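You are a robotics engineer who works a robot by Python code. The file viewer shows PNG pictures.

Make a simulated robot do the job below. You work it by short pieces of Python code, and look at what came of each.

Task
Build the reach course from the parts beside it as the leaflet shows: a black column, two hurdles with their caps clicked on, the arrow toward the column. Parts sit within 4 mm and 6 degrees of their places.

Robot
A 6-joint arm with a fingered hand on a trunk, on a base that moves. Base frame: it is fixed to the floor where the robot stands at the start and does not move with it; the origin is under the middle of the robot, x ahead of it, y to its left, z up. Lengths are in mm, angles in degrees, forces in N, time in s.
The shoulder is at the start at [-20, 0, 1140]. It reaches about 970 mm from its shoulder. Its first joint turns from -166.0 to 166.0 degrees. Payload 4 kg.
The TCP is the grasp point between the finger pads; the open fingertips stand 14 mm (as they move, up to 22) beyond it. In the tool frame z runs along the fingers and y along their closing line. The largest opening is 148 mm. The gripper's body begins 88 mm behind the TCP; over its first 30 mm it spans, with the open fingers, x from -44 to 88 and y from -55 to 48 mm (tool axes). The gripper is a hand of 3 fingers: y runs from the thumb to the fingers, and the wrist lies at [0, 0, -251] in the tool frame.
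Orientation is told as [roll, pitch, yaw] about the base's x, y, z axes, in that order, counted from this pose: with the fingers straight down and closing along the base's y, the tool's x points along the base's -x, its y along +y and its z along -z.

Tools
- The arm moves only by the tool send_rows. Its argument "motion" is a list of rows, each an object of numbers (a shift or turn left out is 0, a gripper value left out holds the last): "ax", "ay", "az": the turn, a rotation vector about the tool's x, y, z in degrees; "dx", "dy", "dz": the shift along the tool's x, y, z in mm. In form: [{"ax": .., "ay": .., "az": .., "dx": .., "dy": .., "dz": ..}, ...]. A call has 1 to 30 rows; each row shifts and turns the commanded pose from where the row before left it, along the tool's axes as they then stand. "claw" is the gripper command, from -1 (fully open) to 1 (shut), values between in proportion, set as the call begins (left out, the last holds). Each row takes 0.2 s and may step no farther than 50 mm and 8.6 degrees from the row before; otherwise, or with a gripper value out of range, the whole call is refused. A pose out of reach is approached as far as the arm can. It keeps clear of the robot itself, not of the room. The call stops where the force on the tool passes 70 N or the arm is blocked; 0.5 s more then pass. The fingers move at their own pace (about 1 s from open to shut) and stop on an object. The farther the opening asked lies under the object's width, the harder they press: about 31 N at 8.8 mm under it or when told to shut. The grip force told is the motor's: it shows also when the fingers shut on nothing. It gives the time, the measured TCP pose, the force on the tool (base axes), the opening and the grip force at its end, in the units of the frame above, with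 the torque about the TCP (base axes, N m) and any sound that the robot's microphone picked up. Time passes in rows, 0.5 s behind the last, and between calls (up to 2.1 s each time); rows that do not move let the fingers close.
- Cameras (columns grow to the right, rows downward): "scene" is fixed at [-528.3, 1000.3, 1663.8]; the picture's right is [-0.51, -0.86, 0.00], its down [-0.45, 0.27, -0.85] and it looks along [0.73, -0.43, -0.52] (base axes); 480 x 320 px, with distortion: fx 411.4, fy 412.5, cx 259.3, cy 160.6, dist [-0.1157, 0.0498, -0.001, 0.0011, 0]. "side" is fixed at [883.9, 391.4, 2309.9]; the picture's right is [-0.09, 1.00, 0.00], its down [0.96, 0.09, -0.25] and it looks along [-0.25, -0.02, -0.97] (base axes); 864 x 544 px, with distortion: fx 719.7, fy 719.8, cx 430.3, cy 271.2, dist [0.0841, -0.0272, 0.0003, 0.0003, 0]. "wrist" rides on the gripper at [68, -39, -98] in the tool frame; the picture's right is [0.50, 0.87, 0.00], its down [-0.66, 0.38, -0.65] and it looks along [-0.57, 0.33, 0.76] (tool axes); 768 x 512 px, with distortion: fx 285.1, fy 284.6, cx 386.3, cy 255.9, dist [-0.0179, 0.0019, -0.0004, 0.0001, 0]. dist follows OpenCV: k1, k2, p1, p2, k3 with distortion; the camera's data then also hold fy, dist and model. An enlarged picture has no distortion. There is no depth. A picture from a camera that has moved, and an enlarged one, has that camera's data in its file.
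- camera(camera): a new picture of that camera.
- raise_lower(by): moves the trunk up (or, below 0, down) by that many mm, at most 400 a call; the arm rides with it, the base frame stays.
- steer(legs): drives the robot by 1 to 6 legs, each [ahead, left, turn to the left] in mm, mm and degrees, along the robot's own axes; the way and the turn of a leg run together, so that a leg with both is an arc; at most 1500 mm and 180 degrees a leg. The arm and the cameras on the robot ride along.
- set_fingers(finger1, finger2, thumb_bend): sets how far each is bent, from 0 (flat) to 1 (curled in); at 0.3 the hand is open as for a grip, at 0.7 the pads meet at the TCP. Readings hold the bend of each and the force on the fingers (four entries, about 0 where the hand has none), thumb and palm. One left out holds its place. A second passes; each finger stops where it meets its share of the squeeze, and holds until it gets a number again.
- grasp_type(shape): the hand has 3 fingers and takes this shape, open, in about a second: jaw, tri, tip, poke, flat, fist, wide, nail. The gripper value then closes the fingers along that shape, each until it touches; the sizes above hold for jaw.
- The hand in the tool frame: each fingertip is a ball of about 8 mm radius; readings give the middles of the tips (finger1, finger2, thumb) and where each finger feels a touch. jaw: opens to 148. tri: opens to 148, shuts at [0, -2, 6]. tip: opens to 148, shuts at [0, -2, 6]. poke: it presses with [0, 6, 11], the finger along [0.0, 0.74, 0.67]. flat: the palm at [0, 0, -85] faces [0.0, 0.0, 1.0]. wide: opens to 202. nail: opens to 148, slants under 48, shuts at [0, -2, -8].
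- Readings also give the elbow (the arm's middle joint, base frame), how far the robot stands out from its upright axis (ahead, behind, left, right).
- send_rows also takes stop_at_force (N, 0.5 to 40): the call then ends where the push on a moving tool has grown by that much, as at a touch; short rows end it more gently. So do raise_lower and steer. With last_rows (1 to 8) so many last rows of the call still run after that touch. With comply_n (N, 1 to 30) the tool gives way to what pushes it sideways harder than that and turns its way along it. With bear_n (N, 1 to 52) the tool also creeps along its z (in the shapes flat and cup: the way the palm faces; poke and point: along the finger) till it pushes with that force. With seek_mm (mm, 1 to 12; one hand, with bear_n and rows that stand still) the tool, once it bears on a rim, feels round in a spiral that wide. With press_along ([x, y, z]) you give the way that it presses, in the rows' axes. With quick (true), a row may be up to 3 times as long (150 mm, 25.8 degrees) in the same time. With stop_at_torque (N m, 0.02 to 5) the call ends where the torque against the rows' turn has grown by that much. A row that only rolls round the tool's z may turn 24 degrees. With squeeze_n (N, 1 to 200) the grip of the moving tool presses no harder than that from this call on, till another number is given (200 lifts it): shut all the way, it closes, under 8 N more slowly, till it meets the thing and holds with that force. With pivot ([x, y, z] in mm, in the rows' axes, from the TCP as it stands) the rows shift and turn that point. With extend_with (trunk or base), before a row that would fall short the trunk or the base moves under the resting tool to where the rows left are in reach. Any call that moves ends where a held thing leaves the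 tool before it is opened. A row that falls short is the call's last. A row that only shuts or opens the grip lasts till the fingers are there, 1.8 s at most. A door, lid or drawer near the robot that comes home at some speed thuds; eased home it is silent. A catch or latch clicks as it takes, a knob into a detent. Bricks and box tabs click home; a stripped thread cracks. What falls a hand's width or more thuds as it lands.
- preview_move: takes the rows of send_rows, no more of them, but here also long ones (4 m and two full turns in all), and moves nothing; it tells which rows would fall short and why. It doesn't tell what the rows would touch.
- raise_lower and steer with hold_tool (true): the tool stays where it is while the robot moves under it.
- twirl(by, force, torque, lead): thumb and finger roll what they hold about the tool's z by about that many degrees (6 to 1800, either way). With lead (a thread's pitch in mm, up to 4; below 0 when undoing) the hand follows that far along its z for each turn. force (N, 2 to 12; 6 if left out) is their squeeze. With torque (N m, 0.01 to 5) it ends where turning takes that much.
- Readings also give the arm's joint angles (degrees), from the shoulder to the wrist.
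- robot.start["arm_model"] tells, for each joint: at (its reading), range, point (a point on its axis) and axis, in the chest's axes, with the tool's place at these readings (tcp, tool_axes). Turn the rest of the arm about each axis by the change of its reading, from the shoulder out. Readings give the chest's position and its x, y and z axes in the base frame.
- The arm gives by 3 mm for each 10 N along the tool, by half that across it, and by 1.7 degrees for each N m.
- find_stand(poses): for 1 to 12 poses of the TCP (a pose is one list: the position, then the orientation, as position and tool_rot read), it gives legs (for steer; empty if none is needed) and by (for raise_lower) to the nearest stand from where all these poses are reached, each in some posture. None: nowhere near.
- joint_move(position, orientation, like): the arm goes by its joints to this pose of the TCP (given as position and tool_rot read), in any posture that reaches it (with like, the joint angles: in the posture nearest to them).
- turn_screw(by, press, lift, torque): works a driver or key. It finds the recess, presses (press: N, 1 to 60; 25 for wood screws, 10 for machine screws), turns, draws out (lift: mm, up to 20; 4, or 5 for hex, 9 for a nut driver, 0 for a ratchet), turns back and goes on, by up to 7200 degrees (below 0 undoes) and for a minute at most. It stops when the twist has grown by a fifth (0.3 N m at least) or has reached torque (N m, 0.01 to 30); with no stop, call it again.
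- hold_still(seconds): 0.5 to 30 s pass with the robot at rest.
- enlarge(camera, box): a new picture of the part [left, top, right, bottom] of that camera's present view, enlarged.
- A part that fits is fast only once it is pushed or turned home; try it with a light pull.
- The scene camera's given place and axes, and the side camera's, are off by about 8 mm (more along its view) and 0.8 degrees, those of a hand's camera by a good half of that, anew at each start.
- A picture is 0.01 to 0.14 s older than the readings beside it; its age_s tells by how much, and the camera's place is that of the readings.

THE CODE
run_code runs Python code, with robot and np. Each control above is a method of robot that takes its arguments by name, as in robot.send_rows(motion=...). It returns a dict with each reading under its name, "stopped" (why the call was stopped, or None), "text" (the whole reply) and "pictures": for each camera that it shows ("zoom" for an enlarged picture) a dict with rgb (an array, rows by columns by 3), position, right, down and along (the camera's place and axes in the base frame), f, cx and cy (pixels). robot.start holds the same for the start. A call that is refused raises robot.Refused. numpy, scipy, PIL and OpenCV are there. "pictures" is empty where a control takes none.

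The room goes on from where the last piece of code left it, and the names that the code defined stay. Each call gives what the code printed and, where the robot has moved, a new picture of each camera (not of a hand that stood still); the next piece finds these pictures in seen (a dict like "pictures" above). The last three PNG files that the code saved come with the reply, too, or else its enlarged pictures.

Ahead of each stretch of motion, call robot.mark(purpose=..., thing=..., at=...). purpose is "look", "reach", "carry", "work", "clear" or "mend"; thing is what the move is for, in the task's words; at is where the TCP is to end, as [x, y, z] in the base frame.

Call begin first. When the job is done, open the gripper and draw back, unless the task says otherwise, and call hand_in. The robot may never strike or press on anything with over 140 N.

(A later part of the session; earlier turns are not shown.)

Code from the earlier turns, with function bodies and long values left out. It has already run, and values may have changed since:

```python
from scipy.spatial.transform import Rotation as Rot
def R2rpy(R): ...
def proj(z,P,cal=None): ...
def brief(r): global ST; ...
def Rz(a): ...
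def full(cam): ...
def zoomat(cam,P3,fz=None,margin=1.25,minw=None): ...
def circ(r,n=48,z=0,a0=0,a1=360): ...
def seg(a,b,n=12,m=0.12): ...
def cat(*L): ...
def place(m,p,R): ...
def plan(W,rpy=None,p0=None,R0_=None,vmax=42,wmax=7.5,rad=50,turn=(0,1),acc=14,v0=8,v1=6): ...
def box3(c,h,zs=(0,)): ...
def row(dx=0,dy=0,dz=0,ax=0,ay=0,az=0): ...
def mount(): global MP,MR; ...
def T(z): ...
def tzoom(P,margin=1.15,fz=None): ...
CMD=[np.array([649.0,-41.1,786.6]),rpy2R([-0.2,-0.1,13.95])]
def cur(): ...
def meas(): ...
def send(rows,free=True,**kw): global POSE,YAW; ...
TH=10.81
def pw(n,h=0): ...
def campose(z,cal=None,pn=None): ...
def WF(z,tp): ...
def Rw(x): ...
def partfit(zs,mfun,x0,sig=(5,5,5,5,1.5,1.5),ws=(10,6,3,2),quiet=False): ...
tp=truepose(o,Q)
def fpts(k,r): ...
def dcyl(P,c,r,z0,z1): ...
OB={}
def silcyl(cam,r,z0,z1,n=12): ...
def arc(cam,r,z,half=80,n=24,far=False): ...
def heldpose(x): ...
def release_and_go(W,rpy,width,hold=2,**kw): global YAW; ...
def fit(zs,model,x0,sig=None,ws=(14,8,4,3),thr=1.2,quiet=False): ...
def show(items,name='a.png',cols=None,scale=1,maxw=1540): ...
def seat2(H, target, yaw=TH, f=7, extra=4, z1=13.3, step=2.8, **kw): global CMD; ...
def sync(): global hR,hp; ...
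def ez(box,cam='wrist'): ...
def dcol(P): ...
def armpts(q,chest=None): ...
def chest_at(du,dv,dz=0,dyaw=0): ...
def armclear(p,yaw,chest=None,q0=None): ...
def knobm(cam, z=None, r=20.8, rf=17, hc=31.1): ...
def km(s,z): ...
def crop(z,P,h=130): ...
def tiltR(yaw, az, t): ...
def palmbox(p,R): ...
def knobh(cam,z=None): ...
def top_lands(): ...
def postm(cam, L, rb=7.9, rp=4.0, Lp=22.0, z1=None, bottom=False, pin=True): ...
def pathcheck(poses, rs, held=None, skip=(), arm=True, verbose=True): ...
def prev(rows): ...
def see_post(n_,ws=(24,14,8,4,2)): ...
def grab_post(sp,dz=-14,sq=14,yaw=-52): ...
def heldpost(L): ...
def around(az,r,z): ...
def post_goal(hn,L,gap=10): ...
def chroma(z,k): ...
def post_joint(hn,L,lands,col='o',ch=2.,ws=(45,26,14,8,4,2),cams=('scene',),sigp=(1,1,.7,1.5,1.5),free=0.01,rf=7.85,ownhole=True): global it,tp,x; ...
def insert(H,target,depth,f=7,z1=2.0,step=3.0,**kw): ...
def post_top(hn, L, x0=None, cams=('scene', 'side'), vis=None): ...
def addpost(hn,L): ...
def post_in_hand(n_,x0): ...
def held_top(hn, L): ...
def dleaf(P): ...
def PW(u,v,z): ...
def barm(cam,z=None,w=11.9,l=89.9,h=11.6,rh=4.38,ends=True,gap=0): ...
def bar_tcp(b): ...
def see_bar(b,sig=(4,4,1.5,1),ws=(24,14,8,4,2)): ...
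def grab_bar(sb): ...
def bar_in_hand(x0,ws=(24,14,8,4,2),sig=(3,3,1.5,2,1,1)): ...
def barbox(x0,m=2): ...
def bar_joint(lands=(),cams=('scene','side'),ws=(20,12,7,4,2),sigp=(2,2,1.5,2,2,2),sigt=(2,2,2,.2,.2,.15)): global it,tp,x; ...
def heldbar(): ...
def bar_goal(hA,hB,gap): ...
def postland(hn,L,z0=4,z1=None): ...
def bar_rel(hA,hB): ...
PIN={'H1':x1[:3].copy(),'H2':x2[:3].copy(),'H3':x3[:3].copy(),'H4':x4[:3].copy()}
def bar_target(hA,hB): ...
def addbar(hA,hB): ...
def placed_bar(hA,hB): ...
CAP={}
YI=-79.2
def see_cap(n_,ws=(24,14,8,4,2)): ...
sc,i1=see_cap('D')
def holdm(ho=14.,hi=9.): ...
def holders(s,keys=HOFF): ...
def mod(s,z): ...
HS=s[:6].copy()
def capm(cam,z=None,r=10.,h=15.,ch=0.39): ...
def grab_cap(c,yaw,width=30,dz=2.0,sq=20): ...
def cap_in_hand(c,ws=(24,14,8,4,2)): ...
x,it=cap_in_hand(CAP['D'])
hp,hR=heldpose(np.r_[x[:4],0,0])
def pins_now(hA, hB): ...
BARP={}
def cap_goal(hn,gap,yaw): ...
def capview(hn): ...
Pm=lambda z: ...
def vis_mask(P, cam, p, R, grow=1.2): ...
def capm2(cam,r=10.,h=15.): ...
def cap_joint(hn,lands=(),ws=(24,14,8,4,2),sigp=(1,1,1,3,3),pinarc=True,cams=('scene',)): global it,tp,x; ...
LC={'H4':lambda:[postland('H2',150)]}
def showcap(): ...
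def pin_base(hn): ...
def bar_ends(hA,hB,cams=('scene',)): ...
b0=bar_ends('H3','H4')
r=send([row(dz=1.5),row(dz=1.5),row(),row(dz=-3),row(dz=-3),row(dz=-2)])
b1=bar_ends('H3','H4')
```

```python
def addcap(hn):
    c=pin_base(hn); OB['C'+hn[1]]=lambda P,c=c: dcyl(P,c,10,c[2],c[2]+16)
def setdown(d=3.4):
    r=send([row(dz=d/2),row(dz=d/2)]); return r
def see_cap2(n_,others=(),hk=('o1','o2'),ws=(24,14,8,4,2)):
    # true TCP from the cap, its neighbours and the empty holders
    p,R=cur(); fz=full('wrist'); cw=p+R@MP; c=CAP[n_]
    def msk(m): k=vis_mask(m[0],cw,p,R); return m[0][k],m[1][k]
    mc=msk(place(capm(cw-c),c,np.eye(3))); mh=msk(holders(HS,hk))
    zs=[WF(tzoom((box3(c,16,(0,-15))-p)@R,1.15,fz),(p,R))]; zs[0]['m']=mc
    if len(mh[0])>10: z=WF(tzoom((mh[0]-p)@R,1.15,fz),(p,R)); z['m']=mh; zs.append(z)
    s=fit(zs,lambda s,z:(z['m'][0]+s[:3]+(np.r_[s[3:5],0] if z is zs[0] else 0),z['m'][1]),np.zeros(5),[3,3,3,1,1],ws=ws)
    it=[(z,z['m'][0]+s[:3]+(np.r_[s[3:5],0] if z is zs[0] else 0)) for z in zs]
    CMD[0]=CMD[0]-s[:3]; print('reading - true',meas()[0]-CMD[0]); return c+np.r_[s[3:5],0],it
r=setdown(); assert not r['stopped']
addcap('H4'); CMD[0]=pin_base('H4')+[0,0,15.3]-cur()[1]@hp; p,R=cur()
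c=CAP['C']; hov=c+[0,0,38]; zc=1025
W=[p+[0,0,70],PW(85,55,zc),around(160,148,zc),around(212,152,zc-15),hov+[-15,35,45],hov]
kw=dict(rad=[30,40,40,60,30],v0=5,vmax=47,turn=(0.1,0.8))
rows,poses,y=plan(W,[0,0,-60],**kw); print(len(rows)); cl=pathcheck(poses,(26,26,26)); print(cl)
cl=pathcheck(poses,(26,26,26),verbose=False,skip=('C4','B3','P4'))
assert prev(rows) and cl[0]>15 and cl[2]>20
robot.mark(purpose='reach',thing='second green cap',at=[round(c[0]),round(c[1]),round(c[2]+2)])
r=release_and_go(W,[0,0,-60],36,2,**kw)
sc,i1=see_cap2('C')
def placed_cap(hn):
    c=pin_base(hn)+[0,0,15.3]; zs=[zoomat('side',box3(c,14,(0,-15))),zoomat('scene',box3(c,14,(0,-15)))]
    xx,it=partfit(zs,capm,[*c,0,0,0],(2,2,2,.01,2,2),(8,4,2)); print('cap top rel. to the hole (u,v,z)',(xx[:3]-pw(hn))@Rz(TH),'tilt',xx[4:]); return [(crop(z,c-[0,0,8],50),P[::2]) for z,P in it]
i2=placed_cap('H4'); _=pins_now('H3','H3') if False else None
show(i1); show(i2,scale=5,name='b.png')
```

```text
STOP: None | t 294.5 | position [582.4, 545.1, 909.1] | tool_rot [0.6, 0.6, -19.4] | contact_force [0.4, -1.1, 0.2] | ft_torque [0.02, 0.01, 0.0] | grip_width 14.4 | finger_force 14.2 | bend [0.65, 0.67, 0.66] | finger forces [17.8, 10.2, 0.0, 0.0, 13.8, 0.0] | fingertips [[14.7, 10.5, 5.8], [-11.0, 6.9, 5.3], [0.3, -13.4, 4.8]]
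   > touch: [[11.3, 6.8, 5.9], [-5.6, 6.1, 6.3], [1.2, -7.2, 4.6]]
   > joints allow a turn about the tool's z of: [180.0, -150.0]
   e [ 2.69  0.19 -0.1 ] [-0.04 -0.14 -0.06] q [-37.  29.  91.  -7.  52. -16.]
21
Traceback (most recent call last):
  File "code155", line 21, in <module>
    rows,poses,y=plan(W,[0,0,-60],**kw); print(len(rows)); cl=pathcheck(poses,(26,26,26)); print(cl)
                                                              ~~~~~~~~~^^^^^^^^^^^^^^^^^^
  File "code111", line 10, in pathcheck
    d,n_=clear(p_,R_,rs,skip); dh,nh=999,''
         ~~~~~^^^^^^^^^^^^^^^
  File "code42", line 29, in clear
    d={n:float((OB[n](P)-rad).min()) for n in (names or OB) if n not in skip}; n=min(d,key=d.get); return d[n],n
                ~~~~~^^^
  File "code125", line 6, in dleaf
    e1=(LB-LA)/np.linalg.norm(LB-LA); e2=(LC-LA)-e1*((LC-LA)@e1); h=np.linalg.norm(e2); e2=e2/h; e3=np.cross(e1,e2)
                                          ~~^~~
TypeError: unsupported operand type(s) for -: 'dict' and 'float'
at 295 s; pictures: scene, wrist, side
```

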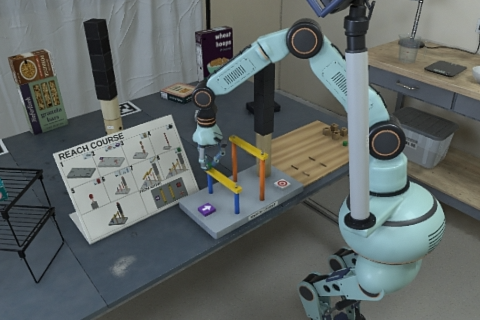

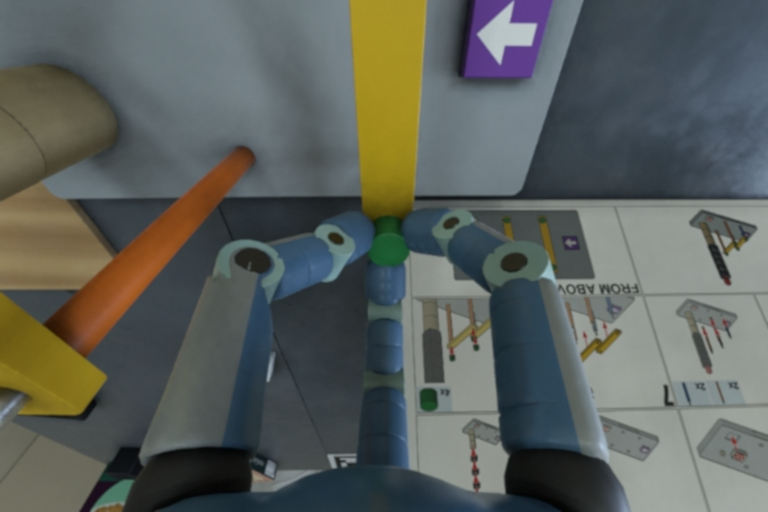

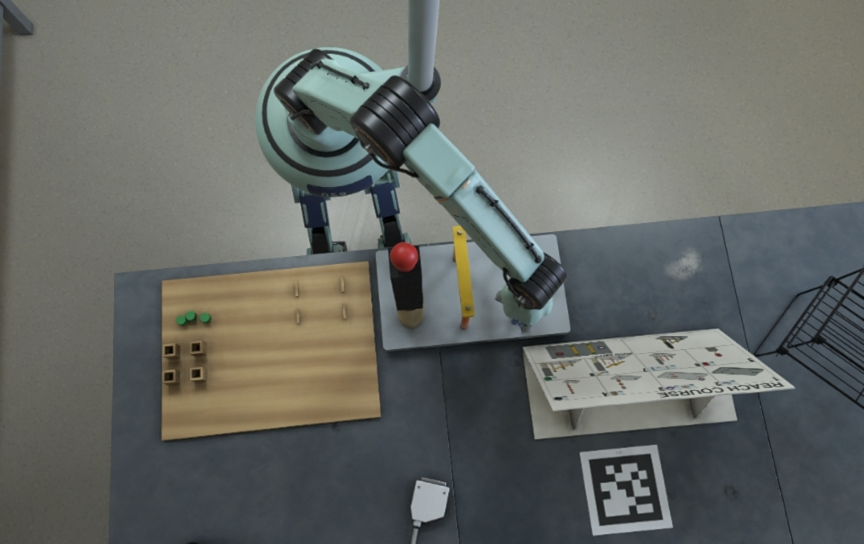

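```python
LANDC=LC; LC=np.array([778.19,585.79,1020.34])
rows,poses,y=plan(W,[0,0,-60],**kw); print(len(rows)); cl=pathcheck(poses,(26,26,26)); print(cl)
cl=pathcheck(poses,(26,26,26),verbose=False,skip=('C4','B3','P4'))
assert prev(rows) and cl[0]>15 and cl[2]>20
robot.mark(purpose='reach',thing='second green cap',at=[round(c[0]),round(c[1]),round(c[2]+2)])
r=release_and_go(W,[0,0,-60],36,2,**kw)
sc,i1=see_cap2('C')
def placed_cap(hn):
    c=pin_base(hn)+[0,0,15.3]; zs=[zoomat('side',box3(c,14,(0,-15))),zoomat('scene',box3(c,14,(0,-15)))]
    xx,it=partfit(zs,capm,[*c,0,0,0],(2,2,2,.01,2,2),(8,4,2)); print('cap top rel. to the hole (u,v,z)',(xx[:3]-pw(hn))@Rz(TH),'tilt',xx[4:]); return [(crop(z,c-[0,0,8],50),P[::2]) for z,P in it]
i2=placed_cap('H4')
show(i1); show(i2,scale=5,name='b.png')
```

```text
21
hand 5C4 26C4 50B1 41B1 38B1 35P1 29P1 41P1 49col 58col 67col 83col 109col 140col 175col 157capC 116capC 81capC 51ho2 33ho2 25ho2
arm 74 78 86 90 82 66 63 62 59 64 71 86 113 146 182 220 244 252 249 248 249
q range [-39. -19.  89.  -7.  32. -71.] [ 45.  29. 141.  13.  60.  -1.]
(3.1389019874137, 999, 58.4397883870227)
preview: every row is in reach
23 rows STOP: None | t 300.2 | position [628.3, -114.0, 821.2] | tool_rot [0.1, 0.0, -59.8] | contact_force [-0.7, 0.0, -0.1] | ft_torque [-0.03, -0.01, -0.01] | grip_width 37.3 | finger_force 0.0 | bend [0.6, 0.6, 0.6] | finger forces [0.1, 0.1, 0.0, 0.0, 0.0, 0.1] | fingertips [[22.9, 14.9, 5.6], [-21.8, 13.6, 6.1], [0.7, -25.9, 6.3]]
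   > joints allow a turn about the tool's z of: [240.0, -100.0]
   e [ 0.59 -0.76  0.55] [ 0.05 -0.09  0.2 ] q [ 45.  29. 112.  13.  32. -71.]
fit [-2.38  0.29  1.14  0.28 -0.68] inl 0.86 med 0.42
reading - true [-1.94 -0.28  1.55]
fit [577.54 547.59 906.1   -0.    -1.21  -1.74] inl 0.93 med 0.25
cap top rel. to the hole (u,v,z) [ -0.62   0.22 118.19] tilt [-1.21 -1.74]
at 300 s; pictures: scene, wrist, side, a.png, b.png
```

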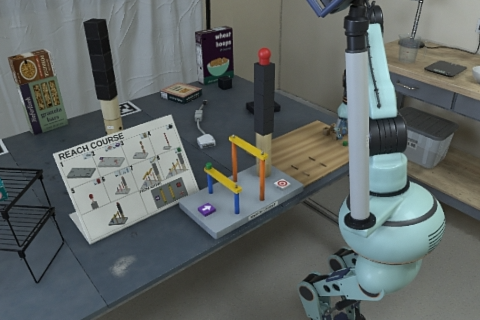

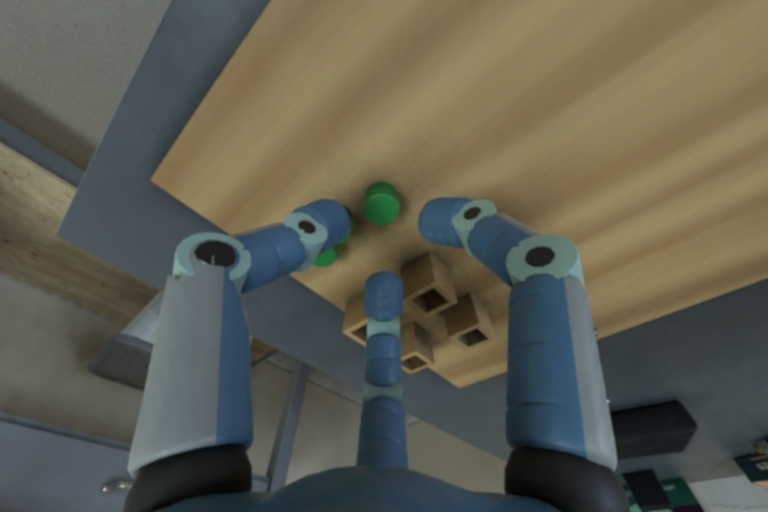

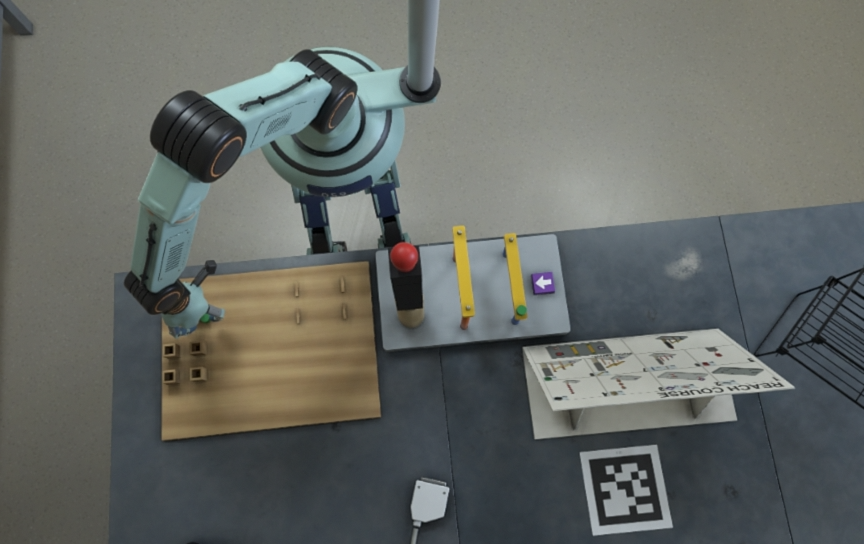

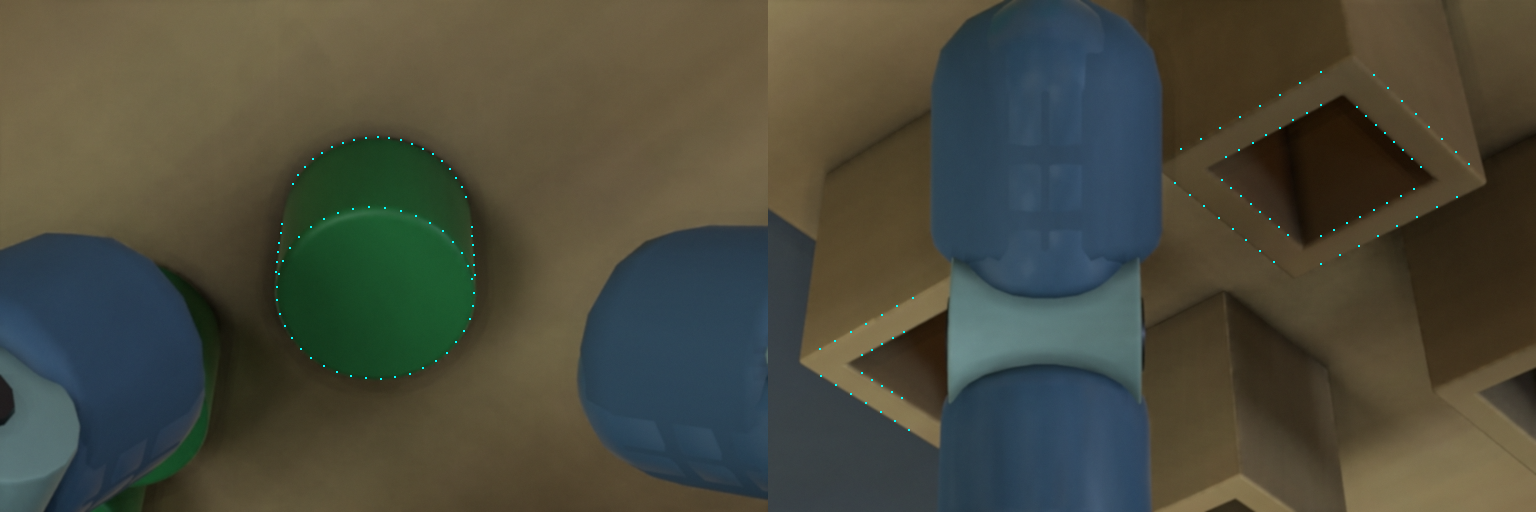

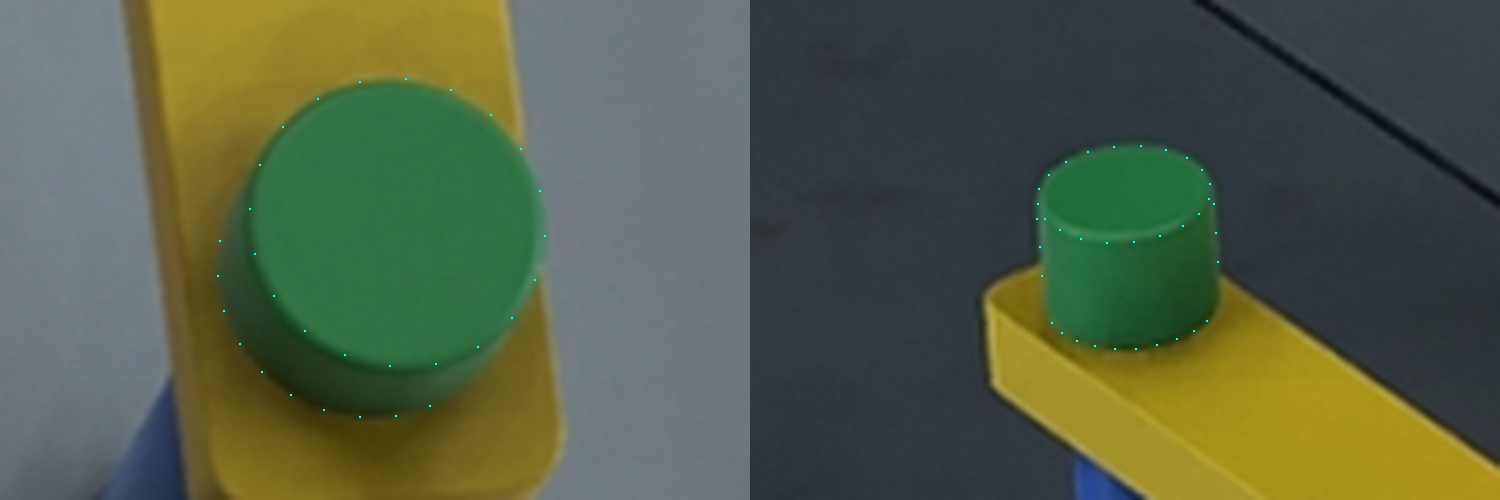

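```python
r=grab_cap(sc,-60,width=29,dz=1.8); assert min(np.array(r['finger forces'])[[0,1,4]])>5
def cap_in_hand(c,ws=(24,14,8,4,2)):
    p,R=cur(); w=WF(tzoom((box3(c,16,(0,-15))-p)@R,1.15),(p,R)); cw=campose(w)[0]
    tc=np.mean([t for t in ST['fingertips']],0); c=np.r_[(p+R@np.r_[tc[:2]*1.5,0])[:2],c[2]]
    m=capm2(cw-c); k=vis_mask(m[0]+c,cw,p,R,0); m=(m[0][k],m[1][k])
    s=fit([w],lambda s,z:place(m,s[:3],Rw([0,s[3],s[4]])),[*c,0,0],[2,2,1,1,1],ws=ws); x=np.r_[s[:3],0,s[3:]]
    print('in tool',(x[:3]-p)@R); return x,[(w,place(m,x[:3],Rw(x[3:]))[0])]
x,it=cap_in_hand(sc); hp,hR=heldpose(np.r_[x[:4],0,0]); OB.pop('capC')
g,a=cap_goal('H3',13,YI); p,R=cur(); zc=1022
W=[p+[0,0,70],around(212,152,zc-12),PW(-45,-15,zc),PW(-20,80,zc-10),np.r_[g[:2],975],g]
kw=dict(rad=[35,60,50,40,25],v0=3,vmax=46,turn=(0.15,0.8),acc=12)
rows,poses,y=plan(W,a,**kw); print(len(rows),g,a)
cl=pathcheck(poses,(16,16,16)); print(cl); prev(rows); show(it)
```

```text
STOP: None | t 302.0 | position [628.5, -114.5, 786.1] | tool_rot [0.1, -0.1, -59.8] | contact_force [0.3, 0.0, 0.2] | ft_torque [0.01, -0.01, 0.04] | grip_width 28.8 | finger_force 0.1 | bend [0.62, 0.62, 0.62] | finger forces [0.0, 0.0, 0.0, 0.0, 0.1, 0.0] | fingertips [[18.7, 11.0, 6.0], [-20.5, 10.9, 6.1], [0.1, -23.0, 5.3]]
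   > joints allow a turn about the tool's z of: [240.0, -100.0]
   e [ 0.5  -0.58  1.65] [-0.04 -0.14  0.2 ] q [ 45.  33. 113.  15.  28. -73.]
STOP: None | t 303.8 | position [628.4, -114.5, 786.2] | tool_rot [0.1, -0.1, -59.8] | contact_force [-0.7, 0.8, -0.8] | ft_torque [-0.01, 0.0, -0.04] | grip_width 16.0 | finger_force 19.8 | bend [0.67, 0.67, 0.66] | finger forces [17.2, 17.7, 0.0, 0.0, 17.3, 0.0] | fingertips [[12.6, 7.8, 4.8], [-13.5, 7.1, 5.1], [-0.3, -13.5, 5.2]]
   > mean force: [0.02, 0.1, 0.18]
   > touch: [[9.6, 5.8, 5.8], [-9.8, 4.2, 4.7], [-0.4, -9.7, 4.5]]
   > joints allow a turn about the tool's z of: [240.0, -100.0]
   e [ 0.28 -0.43  1.34] [-0.03 -0.1   0.15] q [ 45.  33. 113.  15.  28. -73.]
fit [ 628.71 -113.32  784.82    0.51    0.58] inl 0.89 med 0.33
in tool [0.48 0.88 0.38]
22 [430.26 518.44 927.8 ] [  0.04  -0.04 -79.2 ]
hand 6capB 19capB 46ho2 74ho2 108ho2 146ho2 187ho2 170col 136col 105col 81col 67col 63col 68col 51B1 35P1 30P1 42B1 55B1 46P3 25P3 14P3
arm 247 248 251 252 255 238 210 174 140 109 85 71 69 72 83 97 115 136 152 152 148 146
q range [-52. -20. 111. -11.  28. -73.] [ 45.  33. 141.  15.  55.  62.]
(4.962891789235693, 999, 67.80229722422303)
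preview: every row is in reach
at 304 s; pictures: scene, wrist, side, a.png
```

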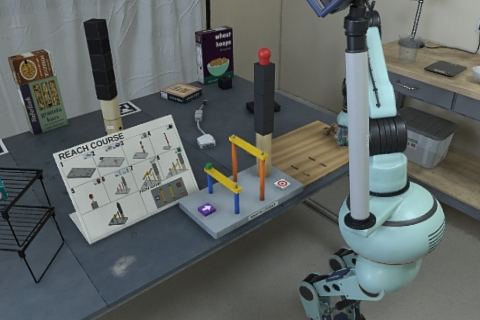

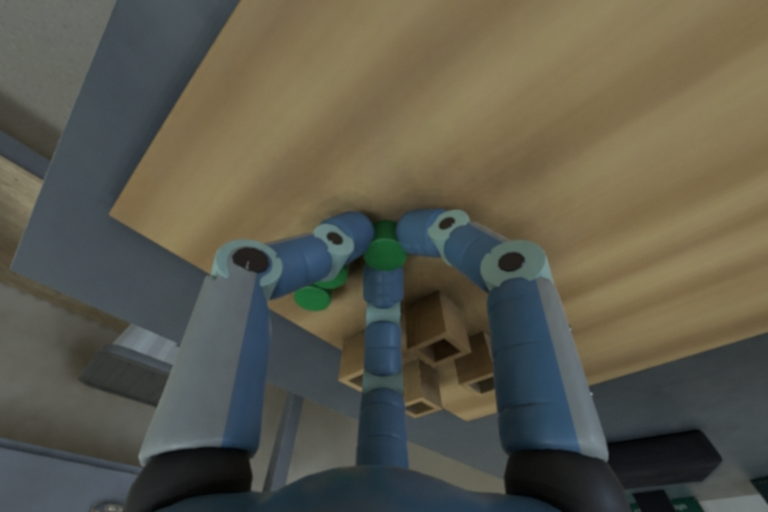

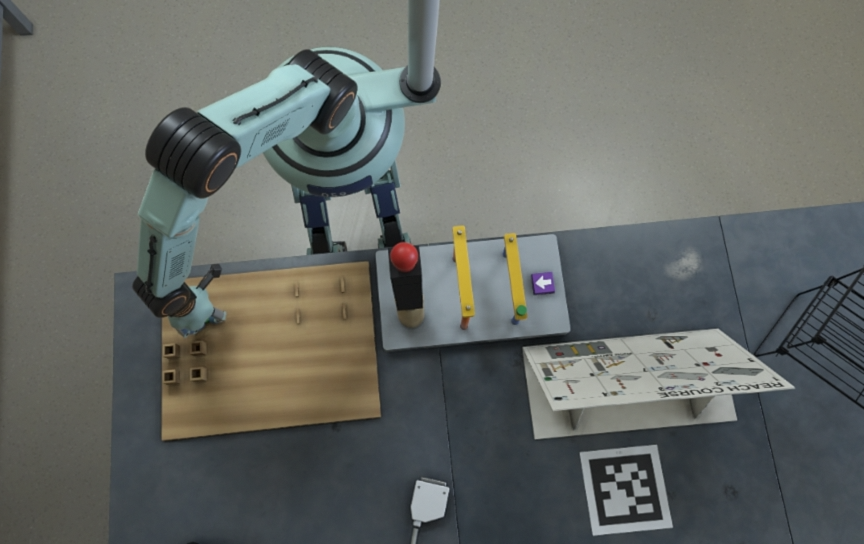

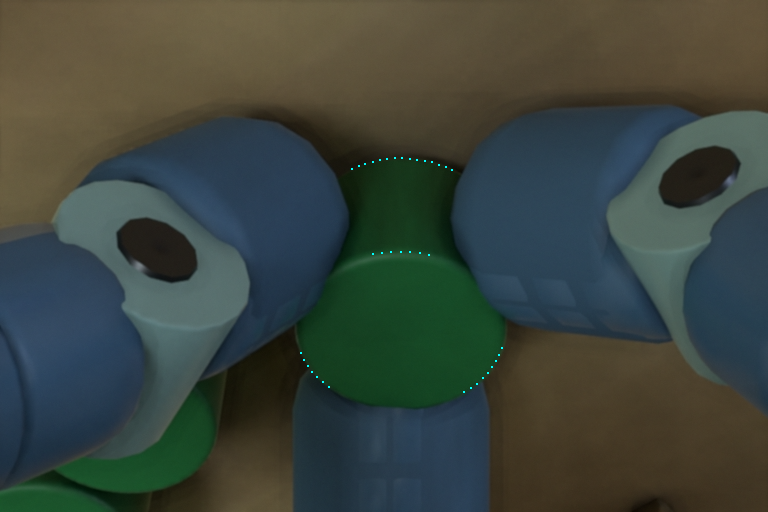

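```python
robot.mark(purpose='carry',thing='second green cap',at=[round(g[0]),round(g[1]),round(g[2]-22)])
r=send(rows)
def postland2(hn,z0,z1):
    p,R=cur(); c=pw(hn); cam=p+R@MP; m=place(cat(silcyl(cam-c,7.95,z0,z1,14),arc(cam-c,8.3,0,70,14)),c,np.eye(3)); k=vis_mask(m[0],cam,p,R); return m[0][k],m[1][k]
rr=cap_joint('H3',[postland2('H3',2,70)],sigp=(.7,.7,1,2,2))
CMD[0]=tp[0].copy(); CMD[1]=tp[1].copy(); rr=cap_joint('H3',[postland2('H3',2,70)],ws=(6,4,2),sigp=(.7,.7,1,2,2))
show([(crop(it[1][0],x[:3]+[0,0,-12],50),it[1][1][::2])],scale=5,name='b.png'); show([it[0]]+it[2:])
```

```text
STOP: None | t 308.6 | position [428.2, 519.1, 928.9] | tool_rot [0.1, 0.1, -79.4] | contact_force [0.7, -0.2, -0.3] | ft_torque [-0.02, 0.01, 0.02] | grip_width 15.7 | finger_force 20.1 | bend [0.66, 0.67, 0.66] | finger forces [17.5, 17.8, 0.0, 0.0, 16.7, 0.0] | fingertips [[13.7, 8.4, 4.3], [-11.6, 7.9, 5.2], [-0.4, -13.6, 4.8]]
   > touch: [[9.6, 6.3, 5.4], [-7.9, 5.0, 5.6], [0.0, -7.2, 4.8]]
   > joints allow a turn about the tool's z of: [110.0, -230.0]
   e [-2.06  0.66  1.1 ] [ 0.15 -0.03 -0.2 ] q [-51.  16. 113. -11.  46.  62.]
fit [-1.9   0.38 -0.35  0.24  0.09 -0.07  0.45  0.5  -0.01  0.59 -0.81] inl 0.80 med 0.42
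   sd [0.18 0.17 0.33 0.06 0.06 0.05 0.13 0.11 0.19 0.87 0.51]
true tcp [427.84 518.98 927.72] [  0.01   0.24 -79.32] in tool [0.93 1.38 0.37]
cap bottom rel. to pin axis / bar top (u,v,z) [-1.93  1.3  22.13] tilt [-0.63  0.52]
fit [ 0.1  -0.12 -0.2   0.03  0.04 -0.01  0.13 -0.05 -0.13  0.14 -0.29] inl 0.77 med 0.48
   sd [0.18 0.17 0.32 0.05 0.06 0.05 0.14 0.1  0.18 0.87 0.54]
true tcp [427.94 518.86 927.52] [ -0.02   0.29 -79.33] in tool [1.06 1.33 0.24]
cap bottom rel. to pin axis / bar top (u,v,z) [-1.95  1.22 22.06] tilt [-0.91  0.65]
at 309 s; pictures: scene, wrist, side, b.png, a.png
```

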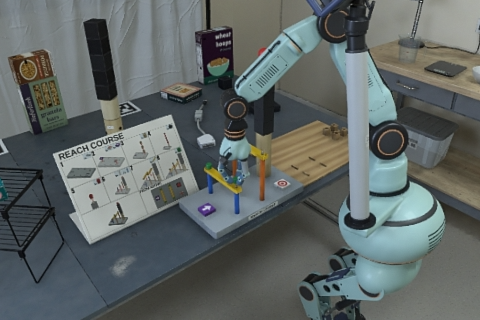

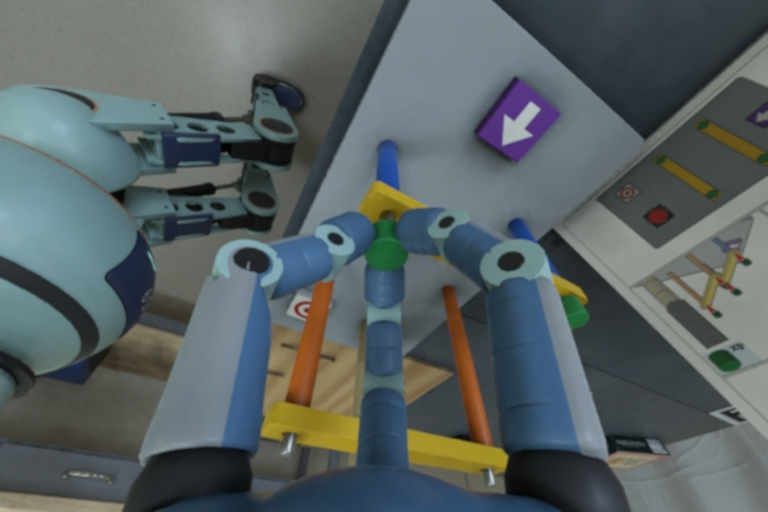

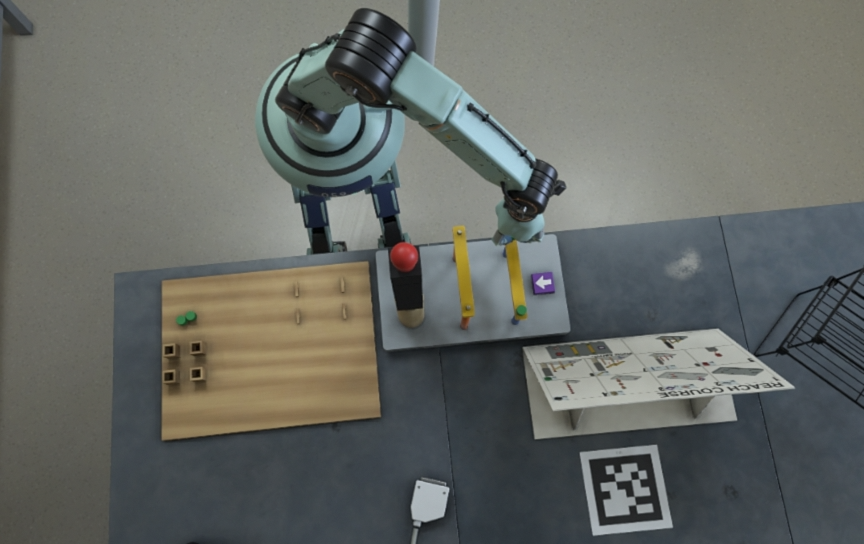

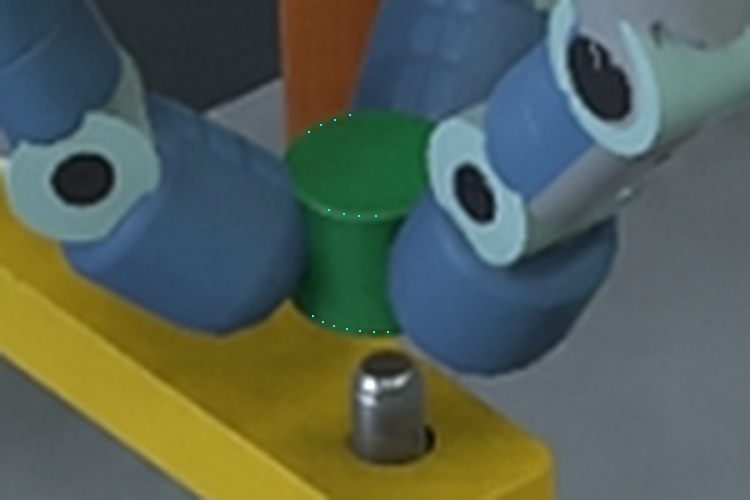

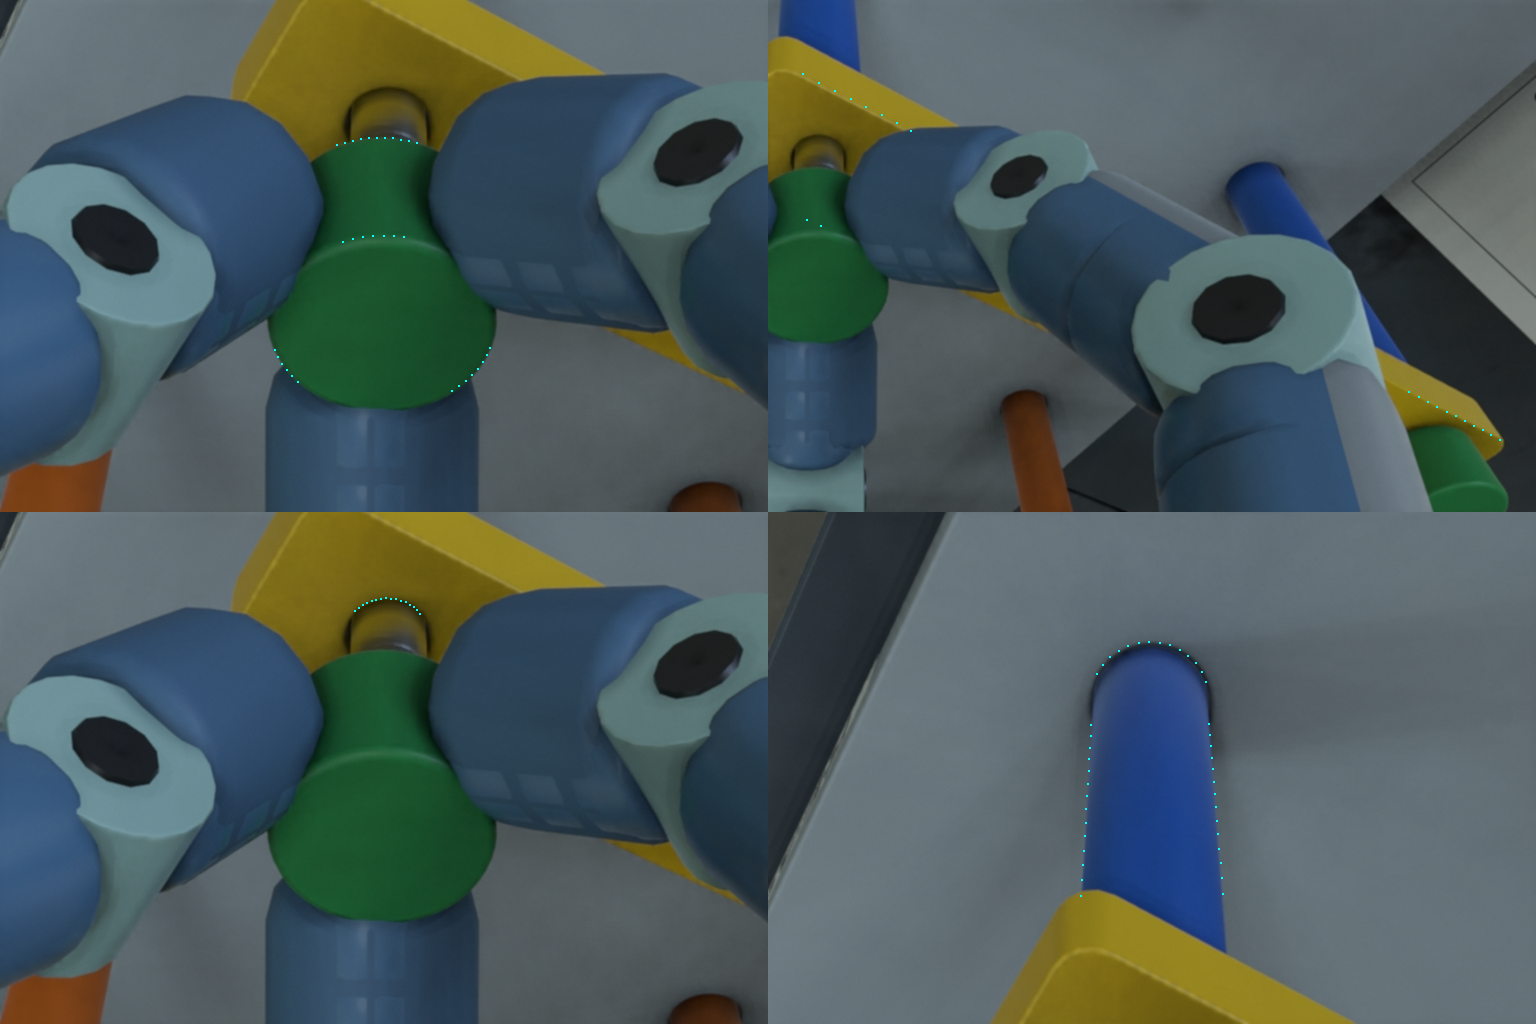

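```python
b0=bar_ends('H3','H4')
r=seat2(15,pin_base('H3'),yaw=x[3],f=10,extra=4.0,z1=12,step=2.8); heard=r.get('heard'); print(heard)
CMD[0]=pin_base('H3')+[0,0,15.7]-cur()[1]@hp
rr=cap_joint('H3',[postland2('H3',2,60)],pinarc=False,sigp=(.7,.7,1,2,2))
show([(crop(it[1][0],x[:3]+[0,0,-12],50),it[1][1][::2]),(crop(it[1][0],x[:3]+[0,0,-12],50),None)],scale=5)
```

```text
bar rise at H3 -0.06, at H4 -0.32  (inl 0.91)
STOP: None | t 311.1 | position [433.3, 518.8, 906.6] | tool_rot [0.9, 0.9, -79.2] | contact_force [-0.4, -0.4, 8.7] | ft_torque [-0.01, 0.03, 0.04] | grip_width 15.9 | finger_force 20.4 | bend [0.66, 0.67, 0.66] | finger forces [18.5, 19.6, 0.1, 0.1, 18.9, 0.0] | fingertips [[13.7, 8.4, 4.3], [-11.6, 7.9, 5.2], [-0.4, -13.6, 4.8]]
   > touch: [[9.0, 6.1, 4.8], [-9.1, 4.6, 4.3], [-0.3, -7.3, 5.2]]
   > joints allow a turn about the tool's z of: [110.0, -230.0]
   > heard: snap
   e [3.38 1.01 5.17] [-0.14 -0.14  0.12] q [-51.  18. 114. -12.  41.  63.]
snap
fit [-0.5   0.59  0.36  0.04 -0.53  0.2   0.06  0.13 -0.9  -0.37 -0.01] inl 0.89 med 0.29
   sd [0.21 0.16 0.23 0.06 0.1  0.05 0.12 0.1  0.16 0.86 0.47]
true tcp [429.42 518.37 906.49] [  1.43   0.84 -78.99] in tool [ 1.12  1.46 -0.65]
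cap bottom rel. to pin axis / bar top (u,v,z) [-0.01  0.66  1.98] tilt [-0.03 -1.04]
at 311 s; pictures: scene, wrist, side, a.png
```

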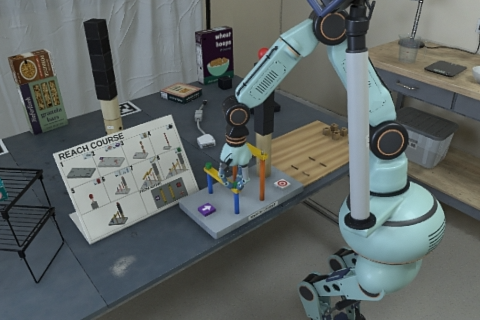

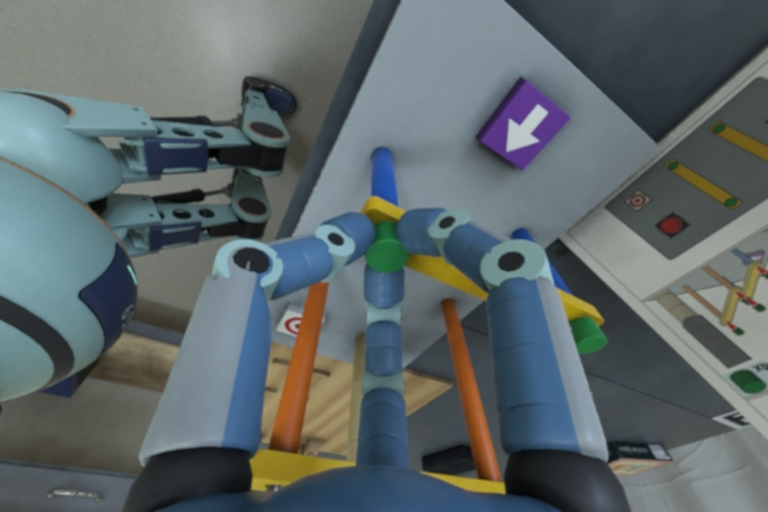

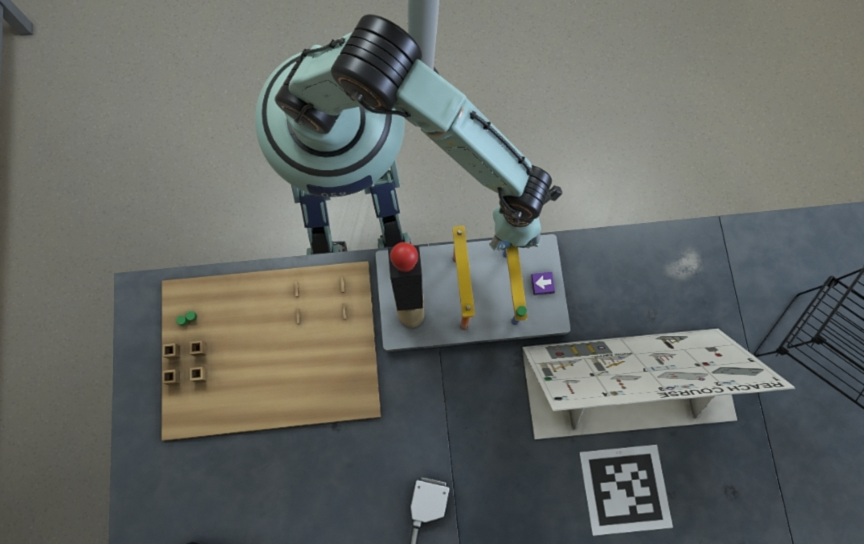

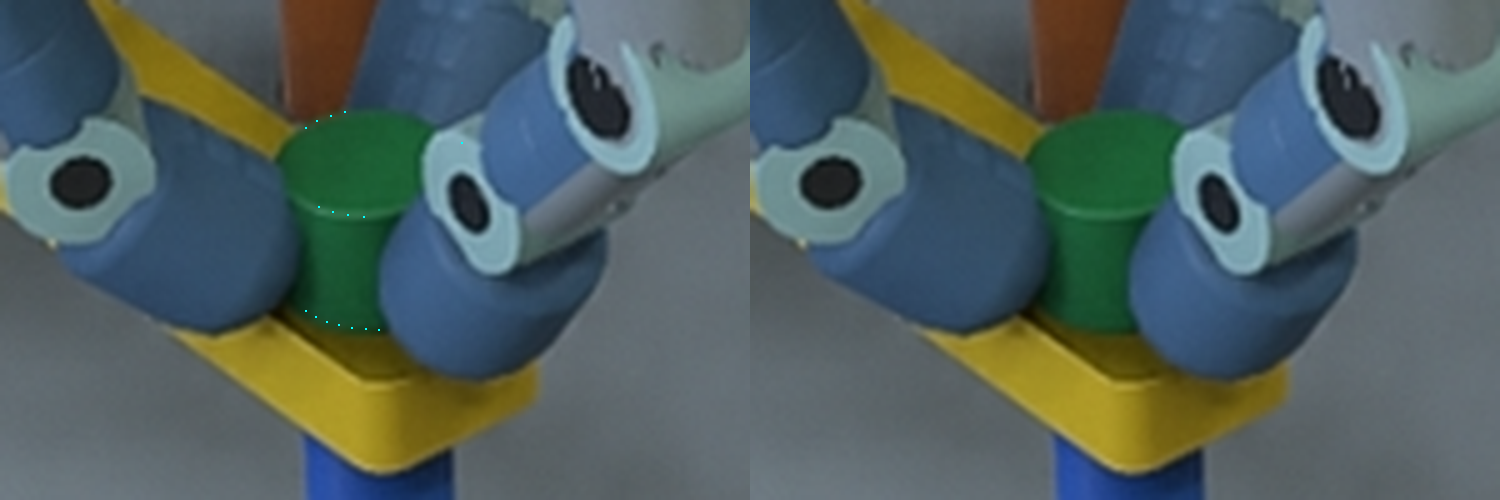

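```python
def cap_height(hn,held=False):
    c=pin_base(hn); z=zoomat('scene',box3(c,16,(16,-12))); cam=campose(z)[0]; p,R=cur(); xb=BARP[hn]
    er=cam-c; er[2]=0; er/=np.linalg.norm(er); et=np.cross([0,0,1],er)
    m=capm2(cam-c-[0,0,16]); k=vis_mask(m[0]+c+[0,0,16],cam,p,R,0) if held else np.ones(len(m[0]),bool); m=(m[0][k],m[1][k])
    s=fit([z],lambda s,z:place(m,c+[0,0,15+s[0]]+et*s[1],np.eye(3)),[1,0],[3,2],ws=(8,4,2),quiet=True); q1=fit.q[0]
    Rb=Rw(xb[3:]); mb=barm(Rb.T@(cam-xb[:3])); mb=place((mb[0][48:],mb[1][48:]),xb[:3],Rb); k=(np.linalg.norm(mb[0]-c,axis=1)<60)&vis_mask(mb[0],cam,p,R,1); mb=(mb[0][k],mb[1][k])
    sb=fit([z],lambda s,z:(mb[0]+[0,0,s[0]]+et*s[1],mb[1]),[0,0],[3,2],ws=(8,4,2),quiet=True)
    print(hn,'cap bottom %.2f side %.2f (inl %.2f) | bar up %.2f side %.2f (inl %.2f) | gap %.2f'%(s[0],s[1],q1,sb[0],sb[1],fit.q[0],s[0]-sb[0]))
    return crop(z,c+[0,0,4],45),np.vstack([place(m,c+[0,0,15+s[0]]+et*s[1],np.eye(3))[0][::2],mb[0]+[0,0,sb[0]]+et*sb[1]])
CMD[0]=tp[0].copy(); CMD[1]=tp[1].copy()
i3=cap_height('H3',True); i4=cap_height('H4')
p,R=cur(); fz=full('wrist')
show([i3,i4],scale=5.5); show([(tzoom((box3(pin_base('H3'),12,(0,16))-p)@R,1.1,fz),None),(tzoom((box3(pin_base('H4'),12,(0,16))-p)@R,1.1,fz),None)],name='b.png')
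```

```text
H3 cap bottom 1.07 side -1.28 (inl 0.91) | bar up 0.23 side -1.32 (inl 0.89) | gap 0.84
H4 cap bottom 1.52 side -0.91 (inl 0.93) | bar up 0.18 side -0.87 (inl 0.92) | gap 1.34
at 311 s; pictures: a.png, b.png
```

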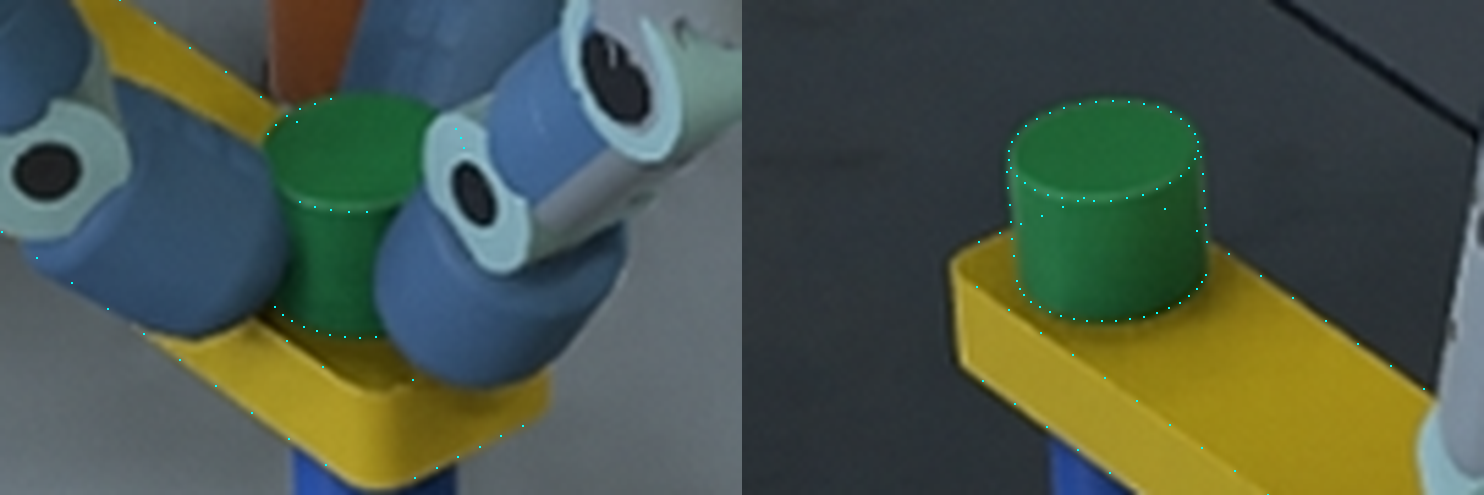

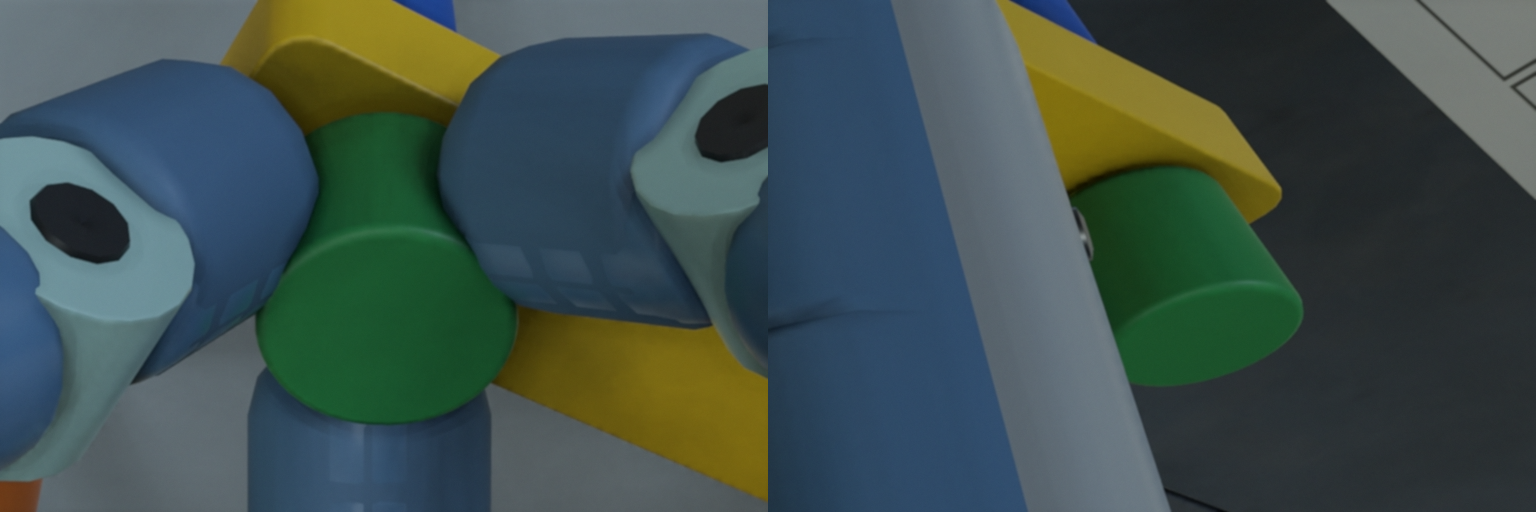

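```python
b0=bar_ends('H3','H4')
robot.mark(purpose='work',thing='second green cap',at=[round(v) for v in tp[0]])
r=send([row(dz=-3.2),row(dz=-3.0)])
b1=bar_ends('H3','H4'); i3=cap_height('H3',True)
show([(crop(b0[0],pin_base('H3'),60),None),(crop(b1[0],pin_base('H3'),60),None)],scale=4)
```

```text
bar rise at H3 -0.50, at H4 -0.17  (inl 0.84)
STOP: None | t 311.9 | position [431.1, 518.8, 910.1] | tool_rot [0.9, 0.8, -79.2] | contact_force [0.5, 0.2, 0.0] | ft_torque [-0.03, -0.02, 0.01] | grip_width 16.1 | finger_force 19.9 | bend [0.66, 0.67, 0.66] | finger forces [17.1, 18.9, 0.0, 0.0, 17.7, 0.0] | fingertips [[12.9, 7.7, 4.8], [-12.8, 7.5, 5.6], [-0.4, -13.6, 4.8]]
   > touch: [[9.1, 6.2, 4.6], [-9.0, 5.3, 4.8], [-0.2, -8.0, 4.8]]
   > joints allow a turn about the tool's z of: [110.0, -230.0]
   e [ 1.82  0.55 -2.59] [-0.14  0.52 -0.2 ] q [-51.  17. 114. -12.  41.  63.]
bar rise at H3 2.40, at H4 -0.31  (inl 0.91)
H3 cap bottom 2.73 side -2.46 (inl 0.68) | bar up 2.25 side -0.52 (inl 0.73) | gap 0.48
at 312 s; pictures: scene, wrist, side, a.png
```

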